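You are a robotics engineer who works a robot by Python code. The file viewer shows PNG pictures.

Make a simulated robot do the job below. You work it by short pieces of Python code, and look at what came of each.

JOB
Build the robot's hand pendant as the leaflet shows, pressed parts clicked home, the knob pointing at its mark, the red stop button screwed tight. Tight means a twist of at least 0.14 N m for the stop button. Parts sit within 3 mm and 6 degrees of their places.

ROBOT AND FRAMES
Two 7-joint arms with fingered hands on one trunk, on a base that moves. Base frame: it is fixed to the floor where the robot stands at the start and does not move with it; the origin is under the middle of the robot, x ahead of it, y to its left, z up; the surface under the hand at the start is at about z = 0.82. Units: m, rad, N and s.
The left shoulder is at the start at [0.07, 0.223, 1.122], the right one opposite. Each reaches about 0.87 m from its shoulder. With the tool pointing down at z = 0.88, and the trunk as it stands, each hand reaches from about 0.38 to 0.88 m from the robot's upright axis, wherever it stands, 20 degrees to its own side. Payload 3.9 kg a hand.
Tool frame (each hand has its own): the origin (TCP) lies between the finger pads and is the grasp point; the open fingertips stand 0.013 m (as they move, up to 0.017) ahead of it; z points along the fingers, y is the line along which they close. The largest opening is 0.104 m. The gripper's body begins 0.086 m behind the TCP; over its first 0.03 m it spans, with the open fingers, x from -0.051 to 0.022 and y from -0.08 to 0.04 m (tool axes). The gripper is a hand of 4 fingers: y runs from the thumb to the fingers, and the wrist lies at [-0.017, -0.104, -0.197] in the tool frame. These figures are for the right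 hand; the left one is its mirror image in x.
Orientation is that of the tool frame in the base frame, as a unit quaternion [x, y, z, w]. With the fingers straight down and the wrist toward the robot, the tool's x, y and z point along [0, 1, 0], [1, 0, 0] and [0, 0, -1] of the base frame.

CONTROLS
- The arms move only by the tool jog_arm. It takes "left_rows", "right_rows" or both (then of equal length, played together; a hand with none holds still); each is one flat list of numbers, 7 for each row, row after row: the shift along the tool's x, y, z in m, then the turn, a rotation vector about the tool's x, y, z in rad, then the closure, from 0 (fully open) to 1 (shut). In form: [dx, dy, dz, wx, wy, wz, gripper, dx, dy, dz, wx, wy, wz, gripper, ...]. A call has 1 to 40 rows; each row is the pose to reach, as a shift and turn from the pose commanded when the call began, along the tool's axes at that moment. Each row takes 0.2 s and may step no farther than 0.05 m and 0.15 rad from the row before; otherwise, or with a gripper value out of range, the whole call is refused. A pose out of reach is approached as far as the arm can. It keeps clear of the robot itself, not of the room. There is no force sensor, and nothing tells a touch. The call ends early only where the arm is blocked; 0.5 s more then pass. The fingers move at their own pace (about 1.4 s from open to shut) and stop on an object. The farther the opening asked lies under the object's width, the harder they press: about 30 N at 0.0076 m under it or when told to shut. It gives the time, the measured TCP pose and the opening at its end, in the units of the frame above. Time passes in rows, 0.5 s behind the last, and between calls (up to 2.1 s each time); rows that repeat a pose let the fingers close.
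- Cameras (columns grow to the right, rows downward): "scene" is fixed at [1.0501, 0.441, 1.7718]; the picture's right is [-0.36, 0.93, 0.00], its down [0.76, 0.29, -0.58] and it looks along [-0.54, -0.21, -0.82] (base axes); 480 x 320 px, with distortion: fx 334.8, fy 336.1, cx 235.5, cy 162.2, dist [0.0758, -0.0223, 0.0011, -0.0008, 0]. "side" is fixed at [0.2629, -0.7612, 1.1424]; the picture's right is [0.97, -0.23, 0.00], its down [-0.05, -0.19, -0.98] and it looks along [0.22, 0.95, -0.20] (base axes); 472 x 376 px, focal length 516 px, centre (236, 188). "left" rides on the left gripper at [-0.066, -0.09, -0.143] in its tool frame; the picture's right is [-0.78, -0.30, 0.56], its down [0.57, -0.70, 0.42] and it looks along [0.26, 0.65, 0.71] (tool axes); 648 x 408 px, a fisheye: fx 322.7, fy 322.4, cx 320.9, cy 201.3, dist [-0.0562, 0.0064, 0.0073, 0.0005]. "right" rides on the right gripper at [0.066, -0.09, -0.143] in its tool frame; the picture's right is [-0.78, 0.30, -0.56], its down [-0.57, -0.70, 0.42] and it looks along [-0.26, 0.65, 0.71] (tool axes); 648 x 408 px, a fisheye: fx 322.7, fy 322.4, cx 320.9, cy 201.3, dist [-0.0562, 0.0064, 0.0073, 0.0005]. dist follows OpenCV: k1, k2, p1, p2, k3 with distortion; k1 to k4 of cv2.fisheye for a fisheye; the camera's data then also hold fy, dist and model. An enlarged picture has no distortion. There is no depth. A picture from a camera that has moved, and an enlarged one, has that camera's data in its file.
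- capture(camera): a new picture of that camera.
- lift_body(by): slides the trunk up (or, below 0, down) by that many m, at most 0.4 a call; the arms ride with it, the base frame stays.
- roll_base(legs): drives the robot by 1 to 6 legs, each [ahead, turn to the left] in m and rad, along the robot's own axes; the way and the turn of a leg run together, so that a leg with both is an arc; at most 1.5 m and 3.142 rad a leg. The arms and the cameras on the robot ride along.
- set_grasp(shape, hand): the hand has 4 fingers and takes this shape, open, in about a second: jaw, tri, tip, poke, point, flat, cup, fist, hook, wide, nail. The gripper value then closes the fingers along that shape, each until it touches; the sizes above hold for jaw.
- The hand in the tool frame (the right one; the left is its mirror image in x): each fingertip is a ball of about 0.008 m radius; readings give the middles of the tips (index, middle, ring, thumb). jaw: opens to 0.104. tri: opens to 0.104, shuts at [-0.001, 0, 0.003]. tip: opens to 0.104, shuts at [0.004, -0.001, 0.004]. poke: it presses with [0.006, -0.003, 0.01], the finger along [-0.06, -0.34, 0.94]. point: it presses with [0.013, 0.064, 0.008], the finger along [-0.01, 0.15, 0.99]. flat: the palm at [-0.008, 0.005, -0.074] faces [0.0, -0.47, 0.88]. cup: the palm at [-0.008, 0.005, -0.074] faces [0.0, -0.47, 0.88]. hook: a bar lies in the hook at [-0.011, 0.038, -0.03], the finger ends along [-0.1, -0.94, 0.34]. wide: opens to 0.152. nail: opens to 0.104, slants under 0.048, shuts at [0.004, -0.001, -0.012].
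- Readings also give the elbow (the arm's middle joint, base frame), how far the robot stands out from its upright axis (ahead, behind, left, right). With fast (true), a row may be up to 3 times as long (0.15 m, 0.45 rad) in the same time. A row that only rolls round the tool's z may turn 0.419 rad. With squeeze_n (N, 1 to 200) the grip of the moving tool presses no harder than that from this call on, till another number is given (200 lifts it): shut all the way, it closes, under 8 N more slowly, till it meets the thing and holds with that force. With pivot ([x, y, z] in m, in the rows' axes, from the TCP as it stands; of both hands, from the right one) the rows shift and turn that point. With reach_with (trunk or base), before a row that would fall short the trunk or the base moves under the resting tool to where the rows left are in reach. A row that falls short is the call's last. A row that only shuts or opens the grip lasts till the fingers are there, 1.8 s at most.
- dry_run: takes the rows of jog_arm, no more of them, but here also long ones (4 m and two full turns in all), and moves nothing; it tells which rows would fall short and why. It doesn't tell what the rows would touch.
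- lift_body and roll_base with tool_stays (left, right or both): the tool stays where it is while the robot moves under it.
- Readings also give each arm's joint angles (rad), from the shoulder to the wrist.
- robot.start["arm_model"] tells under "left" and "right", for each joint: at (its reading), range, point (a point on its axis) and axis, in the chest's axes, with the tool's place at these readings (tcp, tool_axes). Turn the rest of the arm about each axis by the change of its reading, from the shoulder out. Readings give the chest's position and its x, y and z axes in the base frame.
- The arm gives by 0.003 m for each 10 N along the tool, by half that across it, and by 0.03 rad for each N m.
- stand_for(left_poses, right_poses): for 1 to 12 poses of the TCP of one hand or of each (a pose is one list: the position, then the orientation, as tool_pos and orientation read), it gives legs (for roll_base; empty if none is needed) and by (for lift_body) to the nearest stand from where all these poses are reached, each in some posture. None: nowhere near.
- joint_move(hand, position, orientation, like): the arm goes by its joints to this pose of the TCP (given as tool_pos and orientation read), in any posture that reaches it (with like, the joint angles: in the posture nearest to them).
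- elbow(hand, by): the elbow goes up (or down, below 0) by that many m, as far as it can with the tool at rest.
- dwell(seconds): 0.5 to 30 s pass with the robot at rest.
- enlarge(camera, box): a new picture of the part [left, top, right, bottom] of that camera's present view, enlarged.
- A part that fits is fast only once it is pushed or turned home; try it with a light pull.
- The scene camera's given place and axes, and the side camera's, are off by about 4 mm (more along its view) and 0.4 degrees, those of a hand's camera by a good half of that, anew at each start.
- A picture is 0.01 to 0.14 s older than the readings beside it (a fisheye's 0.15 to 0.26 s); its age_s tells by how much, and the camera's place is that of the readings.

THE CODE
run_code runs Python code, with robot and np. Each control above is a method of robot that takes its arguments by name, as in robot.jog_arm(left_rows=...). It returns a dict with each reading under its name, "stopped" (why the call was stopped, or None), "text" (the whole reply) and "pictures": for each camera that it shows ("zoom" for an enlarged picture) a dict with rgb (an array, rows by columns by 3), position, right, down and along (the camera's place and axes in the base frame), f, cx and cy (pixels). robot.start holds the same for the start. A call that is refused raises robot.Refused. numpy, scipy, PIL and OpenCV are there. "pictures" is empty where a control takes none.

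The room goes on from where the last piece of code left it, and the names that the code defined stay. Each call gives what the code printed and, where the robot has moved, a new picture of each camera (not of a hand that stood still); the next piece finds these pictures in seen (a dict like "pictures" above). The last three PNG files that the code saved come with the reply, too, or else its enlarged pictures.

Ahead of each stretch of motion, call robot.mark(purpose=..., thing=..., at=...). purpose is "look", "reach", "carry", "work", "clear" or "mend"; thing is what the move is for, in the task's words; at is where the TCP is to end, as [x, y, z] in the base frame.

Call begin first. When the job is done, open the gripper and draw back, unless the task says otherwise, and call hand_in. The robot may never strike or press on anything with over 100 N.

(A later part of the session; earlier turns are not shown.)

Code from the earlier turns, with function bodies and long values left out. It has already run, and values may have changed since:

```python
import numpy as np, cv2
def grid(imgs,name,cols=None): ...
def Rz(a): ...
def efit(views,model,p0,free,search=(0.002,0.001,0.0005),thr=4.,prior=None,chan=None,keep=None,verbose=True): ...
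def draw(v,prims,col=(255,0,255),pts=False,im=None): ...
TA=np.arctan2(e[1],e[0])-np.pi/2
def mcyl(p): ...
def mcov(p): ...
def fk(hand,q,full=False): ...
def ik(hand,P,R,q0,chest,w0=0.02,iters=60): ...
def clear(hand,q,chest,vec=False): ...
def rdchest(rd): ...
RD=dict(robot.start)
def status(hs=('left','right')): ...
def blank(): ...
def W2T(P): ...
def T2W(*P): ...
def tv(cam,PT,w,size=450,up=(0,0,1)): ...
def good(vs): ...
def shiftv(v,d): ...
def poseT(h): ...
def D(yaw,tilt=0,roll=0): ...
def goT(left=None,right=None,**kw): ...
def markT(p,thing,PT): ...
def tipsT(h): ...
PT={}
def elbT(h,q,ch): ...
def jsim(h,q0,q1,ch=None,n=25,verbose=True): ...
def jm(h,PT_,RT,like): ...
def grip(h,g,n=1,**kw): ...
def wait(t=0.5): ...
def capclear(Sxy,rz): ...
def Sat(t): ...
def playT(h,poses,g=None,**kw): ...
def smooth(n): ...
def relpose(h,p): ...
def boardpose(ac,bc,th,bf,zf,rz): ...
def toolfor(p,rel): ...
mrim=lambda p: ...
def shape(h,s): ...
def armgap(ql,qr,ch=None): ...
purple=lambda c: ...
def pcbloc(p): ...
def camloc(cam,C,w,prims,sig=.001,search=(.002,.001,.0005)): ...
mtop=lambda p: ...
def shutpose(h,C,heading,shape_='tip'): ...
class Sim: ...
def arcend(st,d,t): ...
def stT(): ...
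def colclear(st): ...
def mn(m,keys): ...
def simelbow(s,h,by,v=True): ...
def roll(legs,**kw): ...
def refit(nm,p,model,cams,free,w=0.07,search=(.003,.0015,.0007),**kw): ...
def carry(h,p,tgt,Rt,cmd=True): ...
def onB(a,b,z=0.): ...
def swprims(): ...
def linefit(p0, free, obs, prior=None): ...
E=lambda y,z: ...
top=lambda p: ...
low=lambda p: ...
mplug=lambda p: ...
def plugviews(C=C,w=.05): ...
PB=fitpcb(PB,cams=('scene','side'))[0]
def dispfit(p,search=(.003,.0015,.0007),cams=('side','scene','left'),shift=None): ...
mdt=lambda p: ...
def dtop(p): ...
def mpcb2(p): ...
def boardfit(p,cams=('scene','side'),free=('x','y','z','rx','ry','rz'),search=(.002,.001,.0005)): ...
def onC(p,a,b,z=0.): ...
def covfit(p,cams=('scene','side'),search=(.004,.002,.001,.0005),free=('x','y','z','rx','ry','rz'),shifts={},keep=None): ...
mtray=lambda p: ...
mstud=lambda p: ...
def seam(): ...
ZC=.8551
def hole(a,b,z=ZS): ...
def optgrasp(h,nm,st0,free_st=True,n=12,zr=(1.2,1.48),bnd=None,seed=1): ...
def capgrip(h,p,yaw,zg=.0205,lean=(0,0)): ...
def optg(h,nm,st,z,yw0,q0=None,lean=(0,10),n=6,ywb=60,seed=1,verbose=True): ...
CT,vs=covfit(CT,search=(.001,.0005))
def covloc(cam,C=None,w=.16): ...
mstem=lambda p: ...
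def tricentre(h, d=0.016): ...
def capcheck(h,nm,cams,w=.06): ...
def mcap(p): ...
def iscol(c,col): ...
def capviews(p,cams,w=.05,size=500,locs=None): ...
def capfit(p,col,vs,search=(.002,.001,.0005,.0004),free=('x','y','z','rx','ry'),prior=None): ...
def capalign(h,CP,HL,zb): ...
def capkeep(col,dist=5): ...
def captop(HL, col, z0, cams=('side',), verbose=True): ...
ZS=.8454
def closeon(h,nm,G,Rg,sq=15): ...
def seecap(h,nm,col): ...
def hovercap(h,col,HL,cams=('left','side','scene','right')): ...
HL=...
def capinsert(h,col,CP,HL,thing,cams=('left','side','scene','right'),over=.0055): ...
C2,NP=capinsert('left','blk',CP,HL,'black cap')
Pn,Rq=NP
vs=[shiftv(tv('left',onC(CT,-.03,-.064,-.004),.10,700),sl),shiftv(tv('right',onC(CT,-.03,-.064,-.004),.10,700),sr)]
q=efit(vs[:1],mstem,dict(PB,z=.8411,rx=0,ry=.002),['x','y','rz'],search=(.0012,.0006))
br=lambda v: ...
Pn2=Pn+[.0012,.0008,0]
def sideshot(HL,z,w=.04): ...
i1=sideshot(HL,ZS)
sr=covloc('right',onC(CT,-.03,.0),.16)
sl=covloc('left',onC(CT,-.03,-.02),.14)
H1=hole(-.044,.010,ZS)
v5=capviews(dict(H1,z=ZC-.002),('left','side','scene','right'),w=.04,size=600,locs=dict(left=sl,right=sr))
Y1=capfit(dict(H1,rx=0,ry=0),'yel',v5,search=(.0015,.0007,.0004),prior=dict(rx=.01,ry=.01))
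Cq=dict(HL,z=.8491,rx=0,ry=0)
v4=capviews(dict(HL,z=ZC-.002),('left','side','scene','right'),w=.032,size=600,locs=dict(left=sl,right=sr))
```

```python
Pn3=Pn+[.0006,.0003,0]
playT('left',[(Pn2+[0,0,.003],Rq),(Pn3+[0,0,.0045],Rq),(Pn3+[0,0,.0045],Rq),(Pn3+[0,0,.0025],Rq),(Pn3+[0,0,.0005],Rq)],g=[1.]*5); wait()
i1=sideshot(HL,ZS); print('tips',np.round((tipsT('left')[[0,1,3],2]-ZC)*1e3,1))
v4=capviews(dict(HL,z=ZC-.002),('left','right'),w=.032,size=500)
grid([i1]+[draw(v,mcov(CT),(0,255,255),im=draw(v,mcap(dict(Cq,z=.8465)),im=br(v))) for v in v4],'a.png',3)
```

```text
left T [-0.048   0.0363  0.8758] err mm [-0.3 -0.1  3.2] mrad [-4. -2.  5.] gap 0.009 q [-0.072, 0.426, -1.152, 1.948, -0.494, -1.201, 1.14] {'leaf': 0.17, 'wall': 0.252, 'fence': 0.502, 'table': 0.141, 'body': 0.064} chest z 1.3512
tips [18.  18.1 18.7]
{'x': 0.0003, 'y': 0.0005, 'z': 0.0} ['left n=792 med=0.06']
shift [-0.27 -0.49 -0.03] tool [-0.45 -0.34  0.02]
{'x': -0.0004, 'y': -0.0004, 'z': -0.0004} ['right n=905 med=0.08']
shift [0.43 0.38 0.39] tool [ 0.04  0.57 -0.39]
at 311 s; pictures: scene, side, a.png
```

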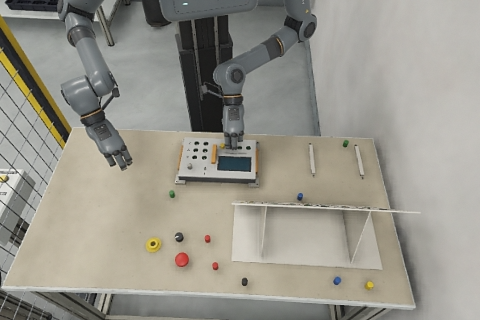

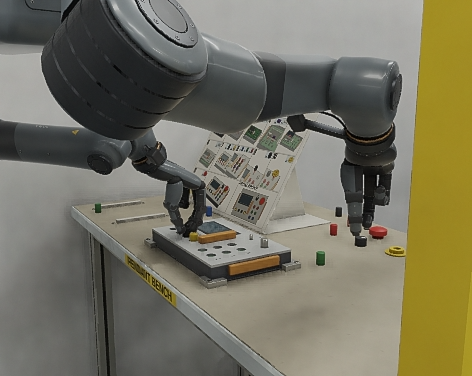

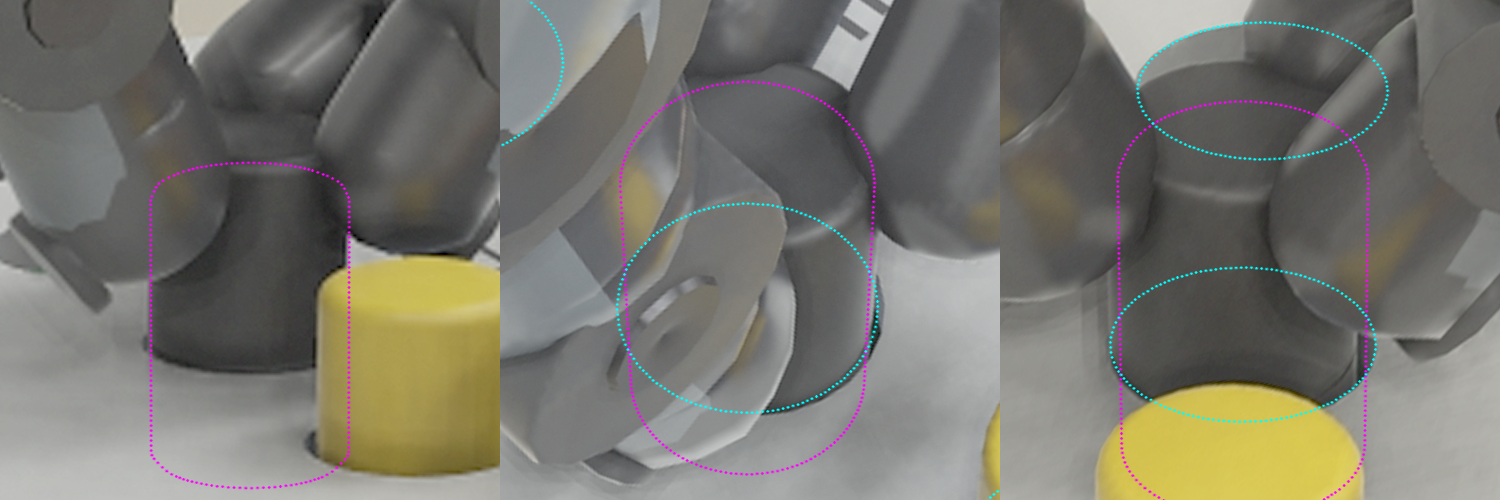

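```python
def twistdown(h,P,R,HL,zs,angs):
    ps=[]
    for z,a in zip(zs,angs):
        dR=Rz(np.radians(a)); C=np.array([HL['x'],HL['y'],0]); ps.append((C+dR@(P-C)+[0,0,z],dR@R))
    return playT(h,ps,g=[1.]*len(ps))
Pn4=Pn+[.0010,.0007,0]
twistdown('left',Pn4,Rq,HL,[.002,.0015,.001,.0005,.0005,.0005],[5,10,3,-5,-8,0]); wait()
i1=sideshot(HL,ZS); print('tips',np.round((tipsT('left')[[0,1,3],2]-ZC)*1e3,1))
v4=capviews(dict(HL,z=ZC-.002),('left','right'),w=.032,size=500)
grid([i1]+[draw(v,mcov(CT),(0,255,255),im=draw(v,mcap(dict(Cq,z=.8465)),im=br(v))) for v in v4],'a.png',3)
```

```text
left T [-0.0474  0.0368  0.8718] err mm [-0.2 -0.1 -0.8] mrad [-1.  1.  3.] gap 0.0087 q [-0.075, 0.422, -1.147, 1.941, -0.492, -1.199, 1.133] {'leaf': 0.168, 'wall': 0.253, 'fence': 0.503, 'table': 0.139, 'body': 0.065} chest z 1.3506
tips [13.8 13.9 15.1]
{'x': -0.0013, 'y': -0.0012, 'z': 0.0009} ['left n=782 med=0.07']
shift [ 1.26  1.2  -0.85] tool [1.01 1.4  0.89]
{'x': -0.0006, 'y': -0.0009, 'z': -0.0001} ['right n=913 med=0.09']
shift [0.55 0.91 0.15] tool [ 0.38  0.99 -0.15]
at 314 s; pictures: scene, side, a.png
```

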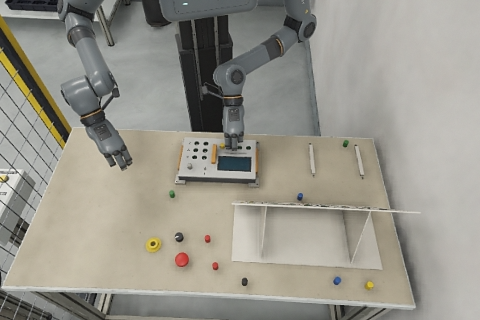

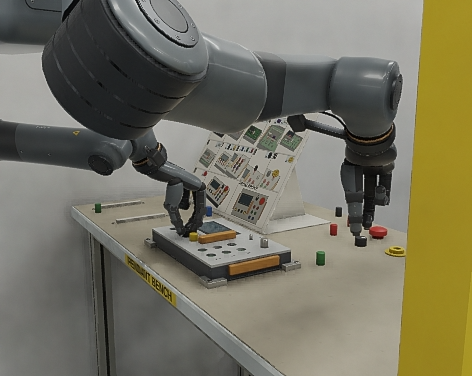

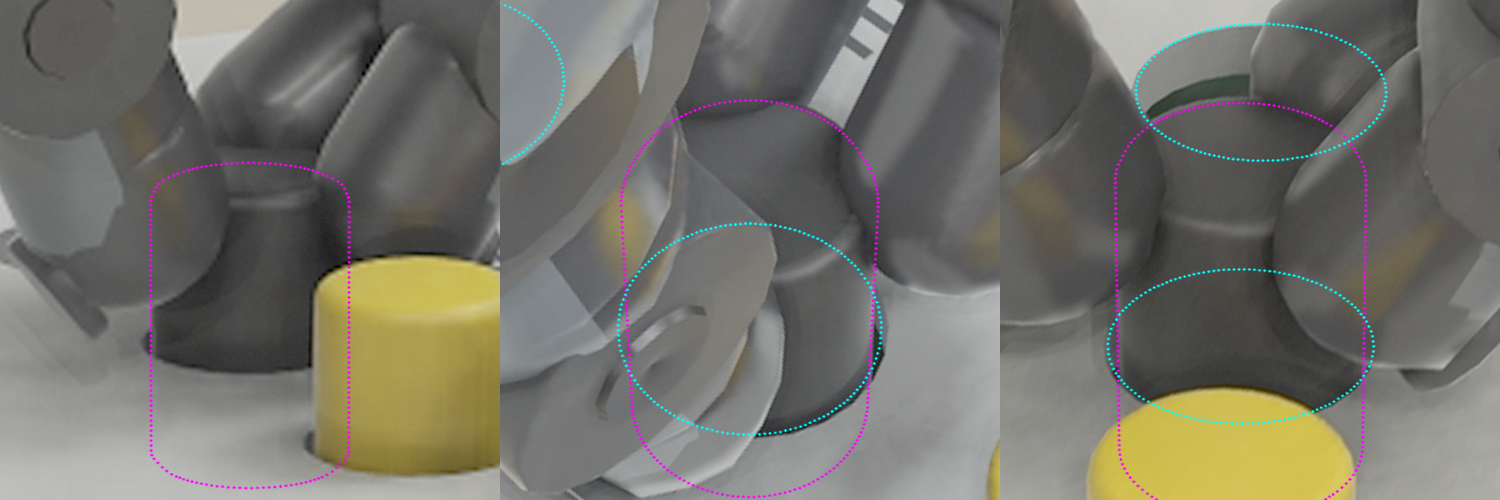

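```python
def presspull(h,Pn,R,HL,thing,over=.0062,pull=.0028):
    markT('work',thing,Pn)
    playT(h,[(Pn+[0,0,-z],R) for z in(.002,.0045,over,over)],g=[1.]*4); i1=sideshot(HL,ZS); z1=poseT(h)[0][2]; print('tips',np.round((tipsT(h)[[0,1,3],2]-ZC)*1e3,1))
    playT(h,[(Pn+[0,0,z],R) for z in(-.003,0,pull*.7,pull)],g=[1.]*4); i2=sideshot(HL,ZS); print('hand rose %.1f mm'%((poseT(h)[0][2]-z1)*1e3),'tips',np.round((tipsT(h)[[0,1,3],2]-ZC)*1e3,1))
    return [i1,i2]
grid([i1]+presspull('left',Pn4,Rq,HL,'black cap'),'a.png',3)
```

```text
left T [-0.0473  0.0362  0.87  ] err mm [-0.  -0.7  4.1] mrad [-6. -3.  0.] gap 0.0088 q [-0.075, 0.422, -1.147, 1.93, -0.497, -1.185, 1.138] {'leaf': 0.167, 'wall': 0.254, 'fence': 0.503, 'table': 0.136, 'body': 0.067} chest z 1.3513
tips [12.3 12.3 13.4]
left T [-0.0478  0.0367  0.876 ] err mm [-0.5 -0.2  1.1] mrad [-1.  1.  2.] gap 0.0088 q [-0.077, 0.424, -1.145, 1.95, -0.492, -1.203, 1.126] {'leaf': 0.17, 'wall': 0.253, 'fence': 0.503, 'table': 0.141, 'body': 0.064} chest z 1.3512
hand rose 6.0 mm tips [18.2 18.4 19.5]
at 316 s; pictures: scene, side, a.png
```

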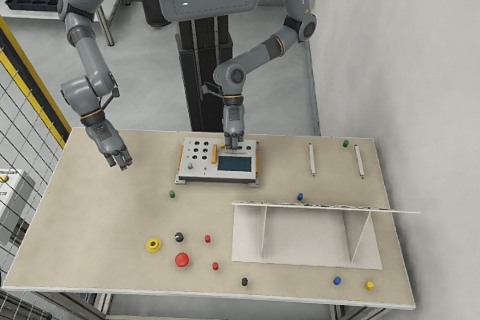

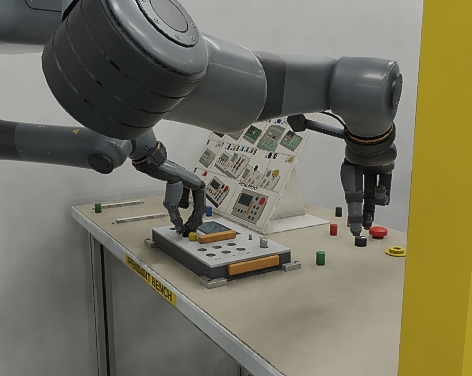

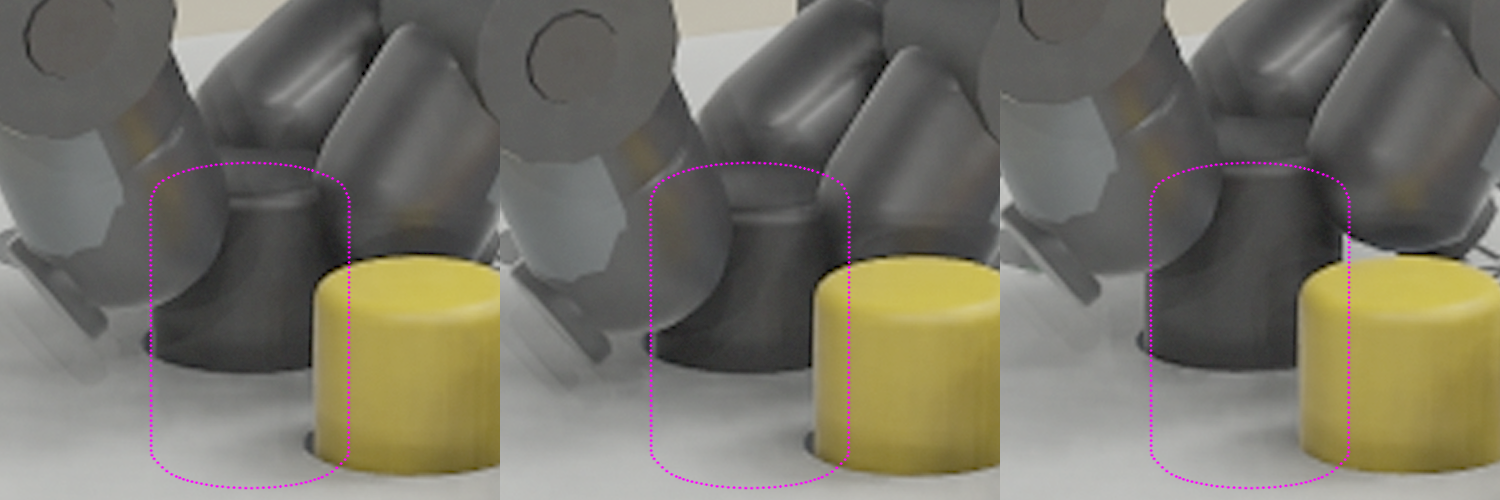

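```python
markT('mend','black cap',Pn4)
twistdown('left',Pn4,Rq,HL,[.002,.001,.0005,.0003],[5,9,2,0]); i0=sideshot(HL,ZS); z=poseT('left')[0][2]
if z<.8732:
    Pn5=Pn4+[0,0,.0018]
    playT('left',[(Pn4+[0,0,.0005],Rq),(Pn5,Rq),(Pn5,Rq)],g=[.80]*3,quiet=True); grip('left',1.0,squeeze_n=15); print('tips',np.round((tipsT('left')[[0,1,3],2]-ZC)*1e3,1))
    markT('work','black cap',Pn5)
    playT('left',[(Pn5+[0,0,-z],Rq) for z in(.002,.005,.008,.008)],g=[1.]*4); print('tips',np.round((tipsT('left')[[0,1,3],2]-ZC)*1e3,1))
    grid([i0,sideshot(HL,ZS)],'a.png',2)
else: grid([i0],'a.png')
```

```text
left T [-0.0489  0.0373  0.8729] err mm [-1.7  0.5  0.5] mrad [-2.  2.  5.] gap 0.0088 q [-0.072, 0.424, -1.15, 1.941, -0.492, -1.201, 1.138] {'leaf': 0.169, 'wall': 0.253, 'fence': 0.502, 'table': 0.14, 'body': 0.065} chest z 1.3525
left gap 0.008 [[-8.6, 10.4, 4.4], [10.6, 10.4, 2.6], [29.8, -7.5, -60.0], [0.1, -12.0, 2.7]]
tips [14.9 16.7 16.2]
left T [-0.0475  0.0363  0.8717] err mm [-0.2 -0.6  5.8] mrad [-2. -5.  6.] gap 0.008 q [-0.073, 0.421, -1.148, 1.932, -0.501, -1.194, 1.143] {'leaf': 0.167, 'wall': 0.254, 'fence': 0.502, 'table': 0.136, 'body': 0.067} chest z 1.3511
tips [12.4 14.3 13.6]
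at 321 s; pictures: scene, left, side, a.png
```

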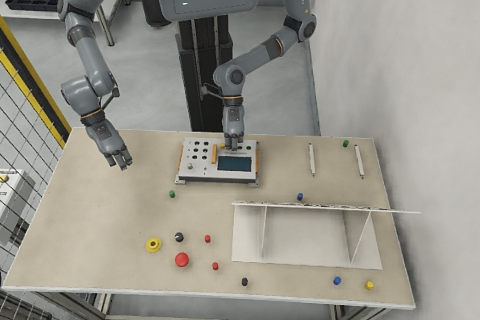

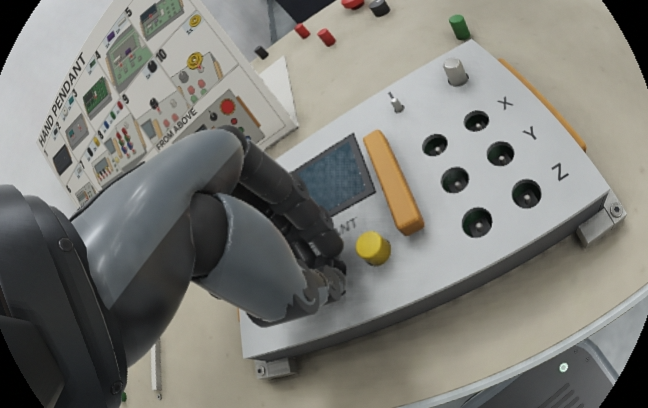

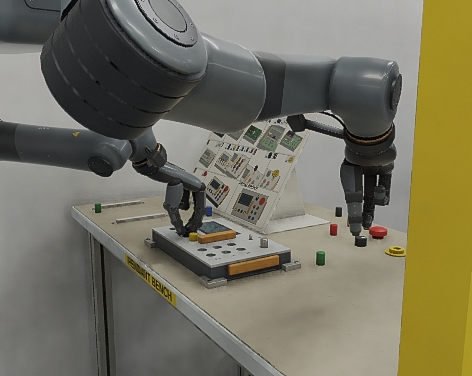

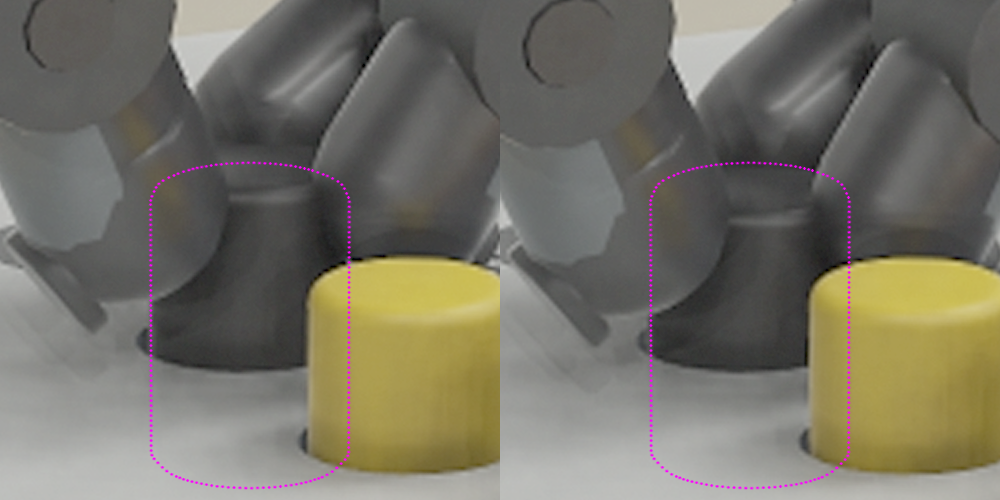

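```python
i1=sideshot(HL,ZS)
playT('left',[(Pn5+[0,0,z],Rq) for z in(-.005,-.002,0,0)],g=[1.]*4); i2=sideshot(HL,ZS); print('tips',np.round((tipsT('left')[[0,1,3],2]-ZC)*1e3,1))
grid([i1,i2],'a.png',2)
```

```text
left T [-0.0465  0.0384  0.8736] err mm [ 0.8  1.6 -0.3] mrad [-2.  2.  8.] gap 0.0078 q [-0.075, 0.422, -1.147, 1.943, -0.492, -1.203, 1.133] {'leaf': 0.168, 'wall': 0.253, 'fence': 0.503, 'table': 0.14, 'body': 0.065} chest z 1.3519
tips [14.3 16.1 15.4]
at 323 s; pictures: scene, side, a.png
```

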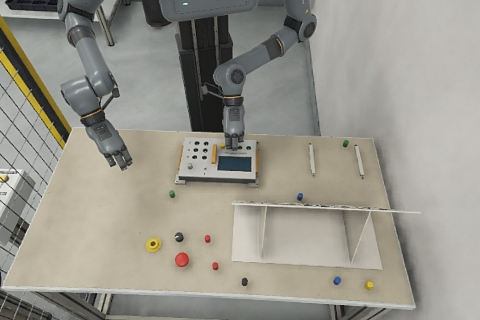

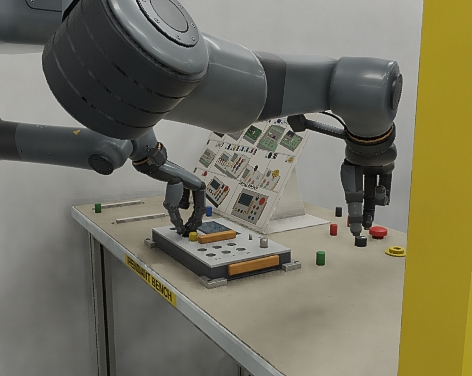

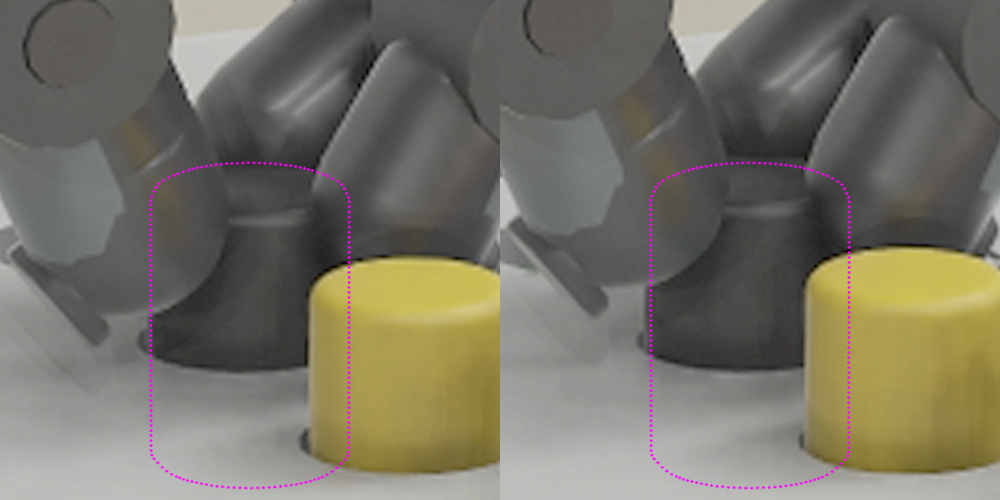

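```python
markT('clear','black cap',Pn5+[0,0,.05])
playT('left',[(Pn5+[0,0,-.001],Rq),(Pn5+[0,0,-.001],Rq),(Pn5+[0,0,.004],Rq),(Pn5+[0,0,.016],Rq),(Pn5+[0.002,.004,.035],Rq),(Pn5+[.005,.012,.05],Rq)],g=[1.,.78,.78,.78,.76,.72],quiet=True); wait()
CT,vs=covfit(CT,search=(.001,.0005),free=('x','y','rz')); i3=sideshot(HL,ZS)
stF=arcend(stT(),.256,-.301); print(np.round(stF,3),colclear(stF))
def atF(z=None):
    s=Sim(); s.st=np.array(stF)
    if z: s.z=z
    return s
GY,RY=capgrip('left',PT['yelF'],100,zg=.023)
s=atF(); qY=ik('left',T2W(GY),Rz(TA)@RY,np.array([1.25,.92,-2.1,1.05,-1.75,1.07,-.8]),s.ch())[0]; print(qY.round(2),clear('left',qY,s.ch()))
for path_ in ([((.40,.43,.92),100),((.42,.42,1.05),100),((.41,.38,1.15),100),((.36,.26,1.15),100)],
              [((.40,.43,.92),100),((.42,.42,1.05),90),((.41,.38,1.15),70),((.36,.26,1.15),50)]):
    s=atF(); s.q['left']=qY.copy(); print('--')
    for P_,yw in path_:
        m=s.jog('left',[(P_,D(yw))],v=False); print(P_,np.round(s.q['left'],2),elbT('left',s.q['left'],s.ch()).round(2),{k:m[k] for k in('l.leaf','l.wall','l.body','l.lim')})
    print(s.roll(-.256,.301,v=False)['l.wall']); jsim('left',np.array(RD['left_joint angles']),s.q['left'])
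grid([i3],'a.png')
```

```text
{'x': -0.0004, 'y': 0.0002, 'rz': -0.0023} ['scene n=932 med=0.18', 'scene n=930 med=0.12', 'side n=934 med=0.17', 'side n=1041 med=0.15']
[-0.129 -0.021 -0.   ] 0.04723341600727782
[ 1.23  0.92 -2.11  1.04 -1.75  1.07 -0.79] {'leaf': 0.043, 'wall': 0.097, 'fence': 0.713, 'table': 0.134, 'body': 0.209}
--
(0.4, 0.43, 0.92) [ 1.38  1.07 -2.11  1.21 -1.73  1.16 -0.83] [0.18 0.39 1.37] {'l.leaf': 0.048, 'l.wall': 0.097, 'l.body': 0.213, 'l.lim': 0.46}
(0.42, 0.42, 1.05) [ 1.64  1.24 -2.09  1.37 -1.7   1.37 -0.94] [0.15 0.4  1.44] {'l.leaf': 0.054, 'l.wall': 0.099, 'l.body': 0.22, 'l.lim': 0.46}
(0.41, 0.38, 1.15) [ 1.85  1.34 -2.05  1.53 -1.67  1.59 -0.94] [0.13 0.41 1.48] {'l.leaf': 0.065, 'l.wall': 0.105, 'l.body': 0.217, 'l.lim': 0.42}
(0.36, 0.26, 1.15) [ 1.89  1.22 -1.99  1.77 -1.57  1.69 -0.61] [0.15 0.38 1.49] {'l.leaf': 0.08, 'l.wall': 0.107, 'l.body': 0.204, 'l.lim': 0.32}
0.101
jsim {'leaf': 0.168, 'wall': 0.103, 'fence': 0.435, 'table': 0.172, 'body': 0.035} tcp [[-0.04, 0.05, 0.92], [0.05, -0.01, 1.01], [0.05, -0.08, 1.06], [0.02, -0.08, 1.05], [0.0, 0.01, 1.01], [0.01, 0.18, 1.03], [0.0, 0.35, 1.15]]
--
(0.4, 0.43, 0.92) [ 1.38  1.07 -2.11  1.21 -1.73  1.16 -0.83] [0.18 0.39 1.37] {'l.leaf': 0.048, 'l.wall': 0.097, 'l.body': 0.213, 'l.lim': 0.46}
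(0.42, 0.42, 1.05) [ 1.67  1.29 -2.11  1.46 -1.78  1.29 -1.03] [0.14 0.41 1.45] {'l.leaf': 0.057, 'l.wall': 0.099, 'l.body': 0.221, 'l.lim': 0.45}
(0.41, 0.38, 1.15) [ 1.92  1.52 -2.09  1.76 -1.87  1.35 -1.3 ] [0.08 0.44 1.49] {'l.leaf': 0.074, 'l.wall': 0.079, 'l.body': 0.224, 'l.lim': 0.45}
(0.36, 0.26, 1.15) [ 1.99  1.49 -2.05  2.11 -1.94  1.34 -1.25] [0.08 0.43 1.5 ] {'l.leaf': 0.072, 'l.wall': 0.078, 'l.body': 0.223, 'l.lim': 0.41}
0.068
jsim {'leaf': 0.173, 'wall': 0.078, 'fence': 0.454, 'table': 0.187, 'body': 0.035} tcp [[-0.04, 0.05, 0.92], [0.05, 0.01, 1.03], [0.05, -0.05, 1.11], [0.01, -0.06, 1.11], [-0.01, 0.01, 1.06], [0.0, 0.17, 1.06], [0.0, 0.35, 1.15]]
at 326 s; pictures: scene, left, side, a.png
```

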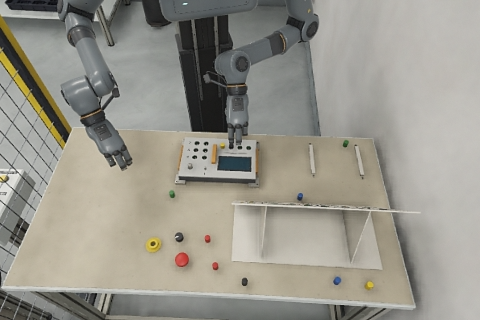

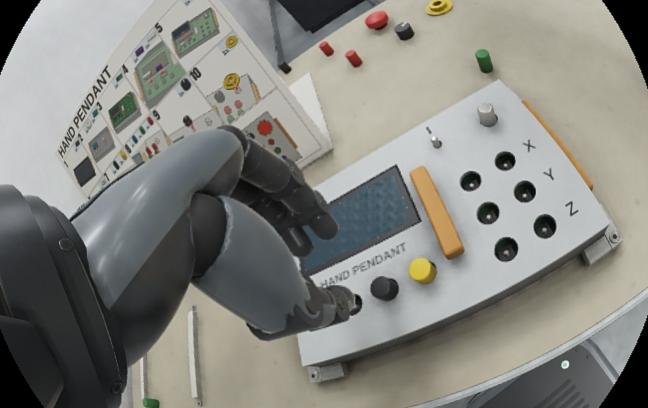

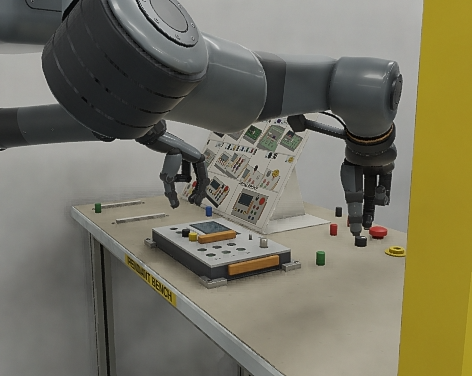

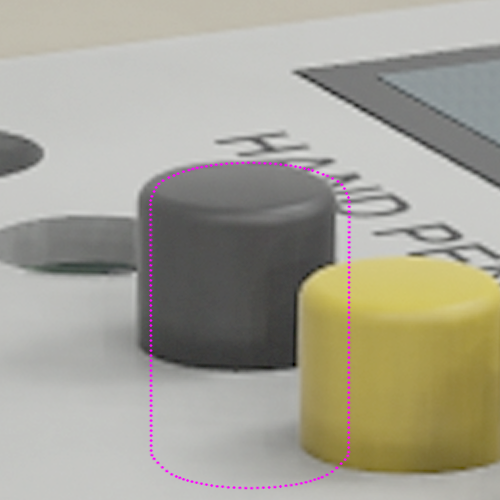

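```python
def dev(Ps):
    a,b=Ps[0],Ps[-1]; t=np.clip((Ps-a)@(b-a)/((b-a)@(b-a)),0,1); return np.linalg.norm(Ps-a-t[:,None]*(b-a),axis=1).max()
def topq(top,yw):
    s=atF(); s.q['left']=qY.copy(); m=s.jog('left',[((.40,.43,.92),D(100)),((.42,.42,1.05),D(100)),((.41,.38,1.15),D((100+yw)/2)),(top,D(yw))],v=False); return s.q['left'].copy()
qr=np.array(RD['right_joint angles'])
for pre in(None,((.03,.20,.98),20),((.05,.22,1.05),30)):
  for top,yw in(((.36,.26,1.15),100),((.36,.20,1.15),75),((.36,.15,1.15),50)):
    s=Sim()
    m0=s.jog('left',[(pre[0],D(pre[1]))],v=False) if pre else {}
    qt=topq(top,yw); m,Ps=jsim('left',s.q['left'],qt,verbose=False)
    ag=min(armgap(s.q['left']*(1-t)+qt*t,qr) for t in np.linspace(0,1,12))
    print(pre,top,yw,'dev %.2f'%dev(Ps),'arms',round(ag,3),m,m0.get('l.wall'),m0.get('l.lim'),qt.round(2))
GB,RB=capgrip('right',PT['blkF'],84,zg=.023)
for yw in(70,84,100):
    GB,RB=capgrip('right',PT['blkF'],yw,zg=.023); s=atF(); s.q['left']=qY.copy()
    m=s.jog('right',[(GB+[.005,-.07,.06],RB),(GB+[0,0,.03],RB),(GB,RB)],v=False); print(yw,{k:m[k] for k in('r.leaf','r.fence','r.body','r.lim','arms','err')},s.q['right'].round(2),elbT('right',s.q['right'],s.ch()).round(2))
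blank()
```

```text
None (0.36, 0.26, 1.15) 100 dev 0.21 arms 0.135 {'leaf': 0.168, 'wall': 0.103, 'fence': 0.435, 'table': 0.172, 'body': 0.035} None None [ 1.89  1.22 -1.99  1.77 -1.57  1.69 -0.61]
None (0.36, 0.2, 1.15) 75 dev 0.25 arms 0.106 {'leaf': 0.17, 'wall': 0.114, 'fence': 0.413, 'table': 0.187, 'body': 0.035} None None [ 1.94  1.15 -1.96  1.91 -1.68  1.59 -0.79]
None (0.36, 0.15, 1.15) 50 dev 0.28 arms 0.097 {'leaf': 0.173, 'wall': 0.118, 'fence': 0.401, 'table': 0.189, 'body': 0.035} None None [ 1.98  1.13 -1.93  2.03 -1.81  1.45 -1.01]
((0.03, 0.2, 0.98), 20) (0.36, 0.26, 1.15) 100 dev 0.33 arms 0.171 {'leaf': 0.117, 'wall': 0.102, 'fence': 0.467, 'table': 0.226, 'body': 0.095} 0.201 0.34 [ 1.89  1.22 -1.99  1.77 -1.57  1.69 -0.61]
((0.03, 0.2, 0.98), 20) (0.36, 0.2, 1.15) 75 dev 0.37 arms 0.141 {'leaf': 0.123, 'wall': 0.111, 'fence': 0.437, 'table': 0.227, 'body': 0.095} 0.201 0.34 [ 1.94  1.15 -1.96  1.91 -1.68  1.59 -0.79]
((0.03, 0.2, 0.98), 20) (0.36, 0.15, 1.15) 50 dev 0.37 arms 0.134 {'leaf': 0.127, 'wall': 0.116, 'fence': 0.422, 'table': 0.228, 'body': 0.095} 0.201 0.34 [ 1.98  1.13 -1.93  2.03 -1.81  1.45 -1.01]
((0.05, 0.22, 1.05), 30) (0.36, 0.26, 1.15) 100 dev 0.37 arms 0.162 {'leaf': 0.134, 'wall': 0.106, 'fence': 0.442, 'table': 0.227, 'body': 0.103} 0.223 0.3 [ 1.89  1.22 -1.99  1.77 -1.57  1.69 -0.61]
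((0.05, 0.22, 1.05), 30) (0.36, 0.2, 1.15) 75 dev 0.41 arms 0.142 {'leaf': 0.141, 'wall': 0.118, 'fence': 0.412, 'table': 0.227, 'body': 0.103} 0.223 0.3 [ 1.94  1.15 -1.96  1.91 -1.68  1.59 -0.79]
((0.05, 0.22, 1.05), 30) (0.36, 0.15, 1.15) 50 dev 0.42 arms 0.127 {'leaf': 0.145, 'wall': 0.124, 'fence': 0.398, 'table': 0.227, 'body': 0.103} 0.223 0.3 [ 1.98  1.13 -1.93  2.03 -1.81  1.45 -1.01]
70 {'r.leaf': -0.002, 'r.fence': 0.08, 'r.body': 0.05, 'r.lim': 0.26, 'arms': 0.145, 'err': 9} [ 0.53  0.07 -0.86  1.22  0.7  -0.87 -0.42] [ 0.11 -0.23  1.11]
84 {'r.leaf': 0.024, 'r.fence': 0.076, 'r.body': 0.063, 'r.lim': 0.26, 'arms': 0.143, 'err': 9} [ 0.63  0.07 -0.86  1.12  0.97 -0.94 -0.75] [ 0.13 -0.22  1.13]
100 {'r.leaf': 0.049, 'r.fence': 0.068, 'r.body': 0.071, 'r.lim': 0.26, 'arms': 0.141, 'err': 9} [ 0.77  0.02 -0.86  0.92  1.21 -1.05 -1.13] [ 0.16 -0.2   1.16]
at 326 s; pictures: a.png
```

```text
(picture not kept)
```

```python
q0=np.array(RD['left_joint angles'])
for top,yw in(((.36,.30,1.15),100),((.38,.34,1.15),100),((.40,.38,1.15),100),((.38,.30,1.14),115),((.40,.36,1.14),115)):
    s=atF(); s.q['left']=qY.copy(); s.jog('left',[((.40,.43,.92),D(100)),((.42,.42,1.05),D(100)),((.41,.40,1.14),D((100+yw)/2)),(top,D(yw))],v=False); qt=s.q['left'].copy()
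    m,Ps=jsim('left',q0,qt,verbose=False); s=Sim(); s.q['left']=qt.copy(); m2=s.roll(.256,-.301,v=False)
    print(top,yw,'dev %.3f'%dev(Ps),m,Ps[-1].round(2),'roll',m2['l.leaf'],m2['l.wall'],qt.round(2))
qt=topq((.38,.34,1.15),100)
for back in((-.256,0),(-.256,.301),(-.256,.15)):
  for yw in(50,20):
    s=atF(); s.q['left']=qt.copy(); s.roll(*back,v=False); G2=capgrip('left',hole(-.044,.1,ZS),yw,zg=.023)
    m=s.jog('left',[((-.01,.2,1.0),D(70)),(G2[0]+[0,0,.04],G2[1]),G2],v=False); print(back,yw,{k:m[k] for k in('l.leaf','l.wall','l.body','l.lim')},s.q['left'].round(2),elbT('left',s.q['left'],s.ch()).round(2))
blank()
```

```text
(0.36, 0.3, 1.15) 100 dev 0.196 {'leaf': 0.168, 'wall': 0.091, 'fence': 0.451, 'table': 0.168, 'body': 0.035} [-0.01  0.39  1.15] roll 0.059 0.086 [ 1.9   1.31 -2.03  1.78 -1.62  1.67 -0.69]
(0.38, 0.34, 1.15) 100 dev 0.179 {'leaf': 0.166, 'wall': 0.086, 'fence': 0.468, 'table': 0.158, 'body': 0.035} [-0.    0.43  1.15] roll 0.058 0.08 [ 1.88  1.35 -2.05  1.69 -1.66  1.63 -0.81]
(0.4, 0.38, 1.15) 100 dev 0.165 {'leaf': 0.149, 'wall': 0.049, 'fence': 0.484, 'table': 0.147, 'body': 0.035} [0.01 0.48 1.15] roll 0.059 0.052 [ 1.86  1.37 -2.06  1.58 -1.68  1.59 -0.93]
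(0.38, 0.3, 1.14) 115 dev 0.180 {'leaf': 0.164, 'wall': 0.101, 'fence': 0.454, 'table': 0.153, 'body': 0.035} [0.01 0.4  1.14] roll 0.048 0.098 [ 1.83  1.2  -2.01  1.58 -1.5   1.72 -0.55]
(0.4, 0.36, 1.14) 115 dev 0.159 {'leaf': 0.137, 'wall': 0.072, 'fence': 0.477, 'table': 0.138, 'body': 0.035} [0.01 0.46 1.14] roll 0.05 0.074 [ 1.81  1.26 -2.04  1.46 -1.55  1.68 -0.71]
(-0.256, 0) 50 {'l.leaf': 0.168, 'l.wall': 0.103, 'l.body': 0.078, 'l.lim': 0.34} [ 1.41  0.45 -2.1   1.89 -2.25  1.47 -0.25] [-0.01  0.23  1.32]
(-0.256, 0) 20 {'l.leaf': 0.163, 'l.wall': 0.103, 'l.body': 0.056, 'l.lim': 0.27} [ 1.47  0.48 -2.22  2.06 -2.59  1.36 -0.45] [-0.01  0.24  1.34]
(-0.256, 0.301) 50 {'l.leaf': 0.168, 'l.wall': 0.089, 'l.body': 0.089, 'l.lim': 0.4} [ 1.47  0.31 -2.08  1.79 -2.3   1.39 -0.46] [-0.08  0.25  1.32]
(-0.256, 0.301) 20 {'l.leaf': 0.163, 'l.wall': 0.089, 'l.body': 0.082, 'l.lim': 0.24} [ 1.54  0.38 -2.18  1.97 -2.63  1.22 -0.66] [-0.08  0.27  1.35]
(-0.256, 0.15) 50 {'l.leaf': 0.168, 'l.wall': 0.092, 'l.body': 0.084, 'l.lim': 0.4} [ 1.44  0.38 -2.09  1.84 -2.28  1.43 -0.35] [-0.05  0.24  1.32]
(-0.256, 0.15) 20 {'l.leaf': 0.163, 'l.wall': 0.092, 'l.body': 0.069, 'l.lim': 0.25} [ 1.51  0.43 -2.2   2.02 -2.61  1.29 -0.56] [-0.05  0.25  1.34]
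at 326 s; pictures: a.png
```

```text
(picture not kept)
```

```python
def poseof(h,q,ch=None):
    ch=ch or rdchest(RD); P,R=fk(h,q); return W2T(ch[1]@P+ch[0]),Rz(-TA)@ch[1]@R
qtop=qt.copy(); Pt,Rt_=poseof('left',qtop); print(Pt)
markT('reach','yellow cap',GY)
r=jm('left',Pt,Rt_,[float(x) for x in qtop]); status()
s=Sim(); print(s.roll(.254,-.301))
blank()
```

```text
[-0.0009  0.4347  1.15  ]
left T [-0.      0.4348  1.1495] err mm [ 0.9  0.1 -0.5] mrad [-4. -4. -5.] gap 0.0298 q [1.901, 1.349, -2.065, 1.691, -1.653, 1.621, -0.812] {'leaf': 0.267, 'wall': 0.088, 'fence': 0.701, 'table': 0.439, 'body': 0.215} chest z 1.352
left T [-0.      0.4348  1.1495] err mm [ 0.9  0.1 -0.5] mrad [-4. -4. -5.] gap 0.0298 q [1.901, 1.349, -2.065, 1.691, -1.653, 1.621, -0.812] {'leaf': 0.267, 'wall': 0.088, 'fence': 0.701, 'table': 0.439, 'body': 0.215} chest z 1.352
right T [ 0.0825 -0.2812  0.9391] err mm [ 2.5 -1.2 -0.9] mrad [ 1.  2. -3.] gap 0.0236 q [-0.572, 0.693, 0.045, 2.255, 0.752, -0.951, -0.173] {'leaf': 0.311, 'wall': 0.781, 'fence': 0.085, 'table': 0.231, 'body': 0.18} chest z 1.352
roll [-0.131 -0.021 -0.   ] L[0.38 0.34 1.15] R[ 0.25 -0.37  0.94] {'l.leaf': 0.059, 'col': 0.049}
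{'l.leaf': 0.059, 'l.wall': 0.081, 'l.fence': 0.702, 'l.table': 0.439, 'l.body': 0.215, 'l.lim': 0.39, 'r.leaf': 0.309, 'r.wall': 0.768, 'r.fence': 0.071, 'r.table': 0.23, 'r.body': 0.18, 'r.lim': 0.26, 'arms': 0.329, 'col': 0.049}
at 330 s; pictures: scene, left, side, a.png
```

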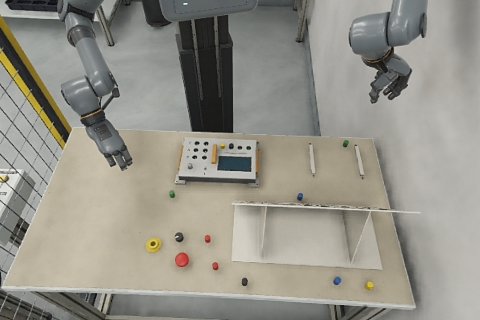

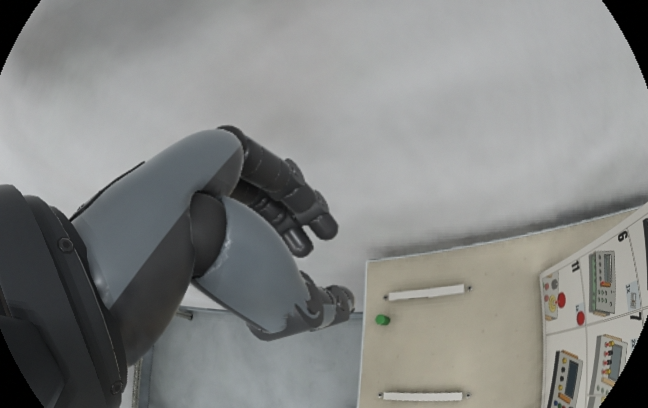

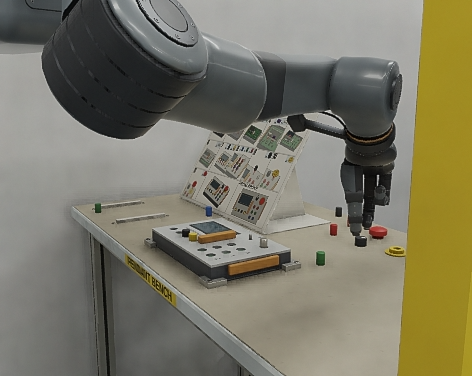

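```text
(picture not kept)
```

```python
r=roll([[0.254,-0.301]]); status(); wait()
for nm,cams in(('yelF',('scene','left')),('bluF',('scene','left')),('blkF',('scene','side','right'))):
    p=dict(PT[nm]); vs=good([tv(c,(p['x'],p['y'],p['z']+.012),.06,400) for c in cams]); print(nm,np.round([p['x'],p['y']],4),[v['cam'] for v in vs])
    for v in vs: efit([v],mcyl,p,['x','y'],search=(.003,.001,.0005))
GY,RY=capgrip('left',PT['yelF'],100,zg=.023); GB,RB=capgrip('right',PT['blkF'],100,zg=.023)
wl=[((.415,.40,1.13),D(100),.70),((.42,.42,1.04),D(100)),((.40,.43,.92),RY),(GY+[0.002,0,.028],RY,None,.025),(GY,RY,None,.012)]
wr=[((.37,-.10,.93),D(85),.70),(GB+[.008,-.05,.058],RB),(GB+[0,0,.028],RB,None,.025),(GB,RB,None,.012)]
s=Sim(); print(s.jog('left',[w[:2] for w in wl])); print(s.jog('right',[w[:2] for w in wr]))
blank()
```

```text
stand [-0.129 -0.021 -0.009] col 0.046
left T [0.3796 0.3348 1.1511] err mm [0. 0. 0.] mrad [0. 0. 0.] gap 0.0298 q [1.899, 1.349, -2.065, 1.691, -1.653, 1.625, -0.81] {'leaf': 0.088, 'wall': 0.107, 'fence': 0.708, 'table': 0.44, 'body': 0.215} chest z 1.3531
right T [ 0.2458 -0.3717  0.94  ] err mm [0. 0. 0.] mrad [0. 0. 0.] gap 0.0236 q [-0.572, 0.693, 0.044, 2.255, 0.752, -0.951, -0.173] {'leaf': 0.391, 'wall': 0.771, 'fence': 0.081, 'table': 0.232, 'body': 0.18} chest z 1.3531
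yelF [0.386  0.4328] ['scene', 'left']
{'x': 0.3873, 'y': 0.4325} ['scene n=78 med=0.08']
{'x': 0.3839, 'y': 0.4345} ['left n=74 med=0.07']
bluF [0.3784 0.35  ] ['scene', 'left']
{'x': 0.3798, 'y': 0.3502} ['scene n=73 med=0.09']
{'x': 0.3765, 'y': 0.3515} ['left n=66 med=0.11']
blkF [0.3947 0.1004] ['scene', 'side', 'right']
{'x': 0.3961, 'y': 0.1005} ['scene n=66 med=0.08']
{'x': 0.3953, 'y': 0.0998} ['side n=114 med=0.05']
{'x': 0.3957, 'y': 0.1052} ['right n=56 med=0.03']
jog left q=[1.24, 0.93, -2.13, 1.04, -1.73, 1.06, -0.79] elb=[0.19 0.37 1.32] {'l.leaf': 0.043, 'col': 0.047}
{'l.leaf': 0.043, 'l.wall': 0.097, 'l.fence': 0.708, 'l.table': 0.134, 'l.body': 0.21, 'l.lim': 0.41, 'r.leaf': 0.391, 'r.wall': 0.771, 'r.fence': 0.081, 'r.table': 0.23, 'r.body': 0.18, 'r.lim': 0.26, 'arms': 0.329, 'col': 0.047, 'err': 9}
jog right q=[0.78, 0.01, -0.86, 0.9, 1.22, -1.05, -1.13] elb=[ 0.16 -0.2   1.16] {'l.leaf': 0.043, 'r.leaf': 0.049, 'r.fence': 0.059, 'col': 0.047}
{'l.leaf': 0.043, 'l.wall': 0.097, 'l.fence': 0.712, 'l.table': 0.134, 'l.body': 0.21, 'l.lim': 0.44, 'r.leaf': 0.049, 'r.wall': 0.425, 'r.fence': 0.059, 'r.table': 0.133, 'r.body': 0.07, 'r.lim': 0.27, 'arms': 0.142, 'col': 0.047, 'err': 9}
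at 333 s; pictures: scene, right, left, side, a.png
```

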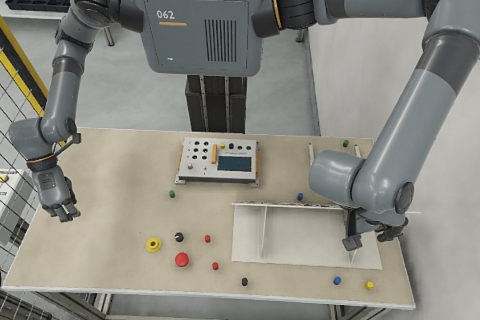

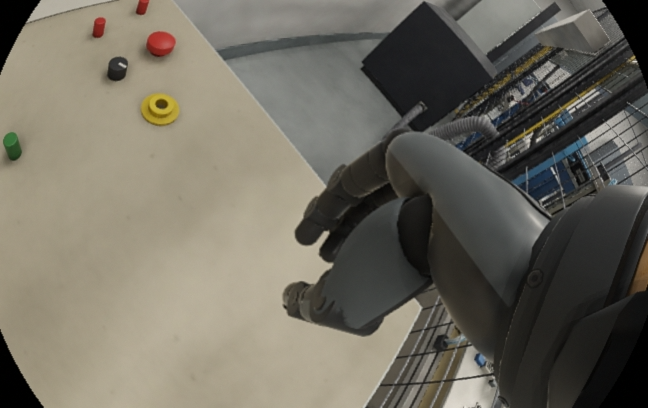

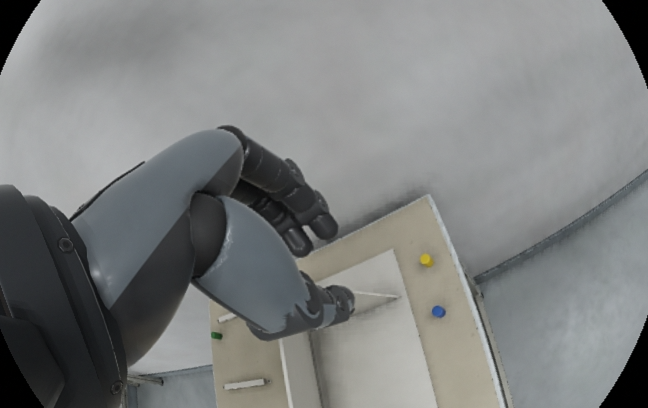

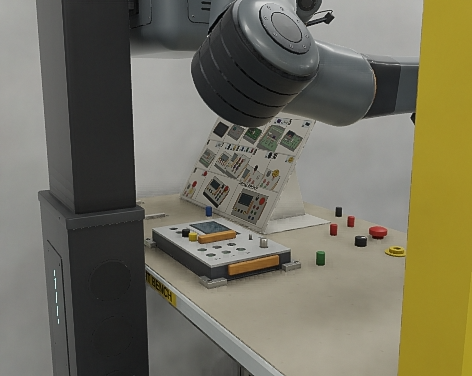

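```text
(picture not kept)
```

```python
PT['yelF'].update(x=.3858,y=.4330); PT['blkF'].update(x=.3950,y=.1002)
GY,RY=capgrip('left',PT['yelF'],100,zg=.023); GB,RB=capgrip('right',PT['blkF'],100,zg=.023)
wl=[((.415,.40,1.13),D(100),.70),((.42,.42,1.04),D(100)),((.40,.43,.92),RY),(GY+[0.001,0,.024],RY,None,.022)]
wr=[((.37,-.10,.93),D(85),.70),(GB+[.008,-.05,.058],RB),(GB+[0,0,.024],RB,None,.025)]
goT(left=wl,right=wr); wait()
dl,nl,il=seecap('left','yelF','yel'); dr,nr,ir=seecap('right','blkF','blk')
s=Sim(); print(s.jog('left',[(GY,RY)])['l.leaf'],s.jog('right',[(GB,RB)])['r.leaf'])
grid([il,ir],'a.png',2)
```

```text
left T [0.3908 0.4314 0.8705] err mm [ 2.5 -0.1 -1.2] mrad [-5.  2.  1.] gap 0.0318 q [1.292, 0.984, -2.131, 1.11, -1.731, 1.094, -0.799] {'leaf': 0.047, 'wall': 0.099, 'fence': 0.71, 'table': 0.157, 'body': 0.214} chest z 1.3492
right T [0.3947 0.0987 0.8709] err mm [ 0.6  0.4 -0.8] mrad [-2.  8.  1.] gap 0.0296 q [0.778, 0.047, -0.852, 1.0, 1.197, -1.098, -1.059] {'leaf': 0.053, 'wall': 0.427, 'fence': 0.27, 'table': 0.155, 'body': 0.075} chest z 1.3492
seen off mm [0.4 0.4] n 132
seen off mm [0.1 0.3] n 99
jog left q=[1.24, 0.94, -2.13, 1.05, -1.73, 1.07, -0.78] elb=[0.19 0.37 1.32] {'l.leaf': 0.043, 'r.leaf': 0.054, 'col': 0.046}
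jog right q=[0.78, 0.01, -0.86, 0.91, 1.21, -1.05, -1.13] elb=[ 0.16 -0.2   1.16] {'l.leaf': 0.043, 'r.leaf': 0.049, 'col': 0.046}
0.043 0.049
at 337 s; pictures: scene, right, left, side, a.png
```

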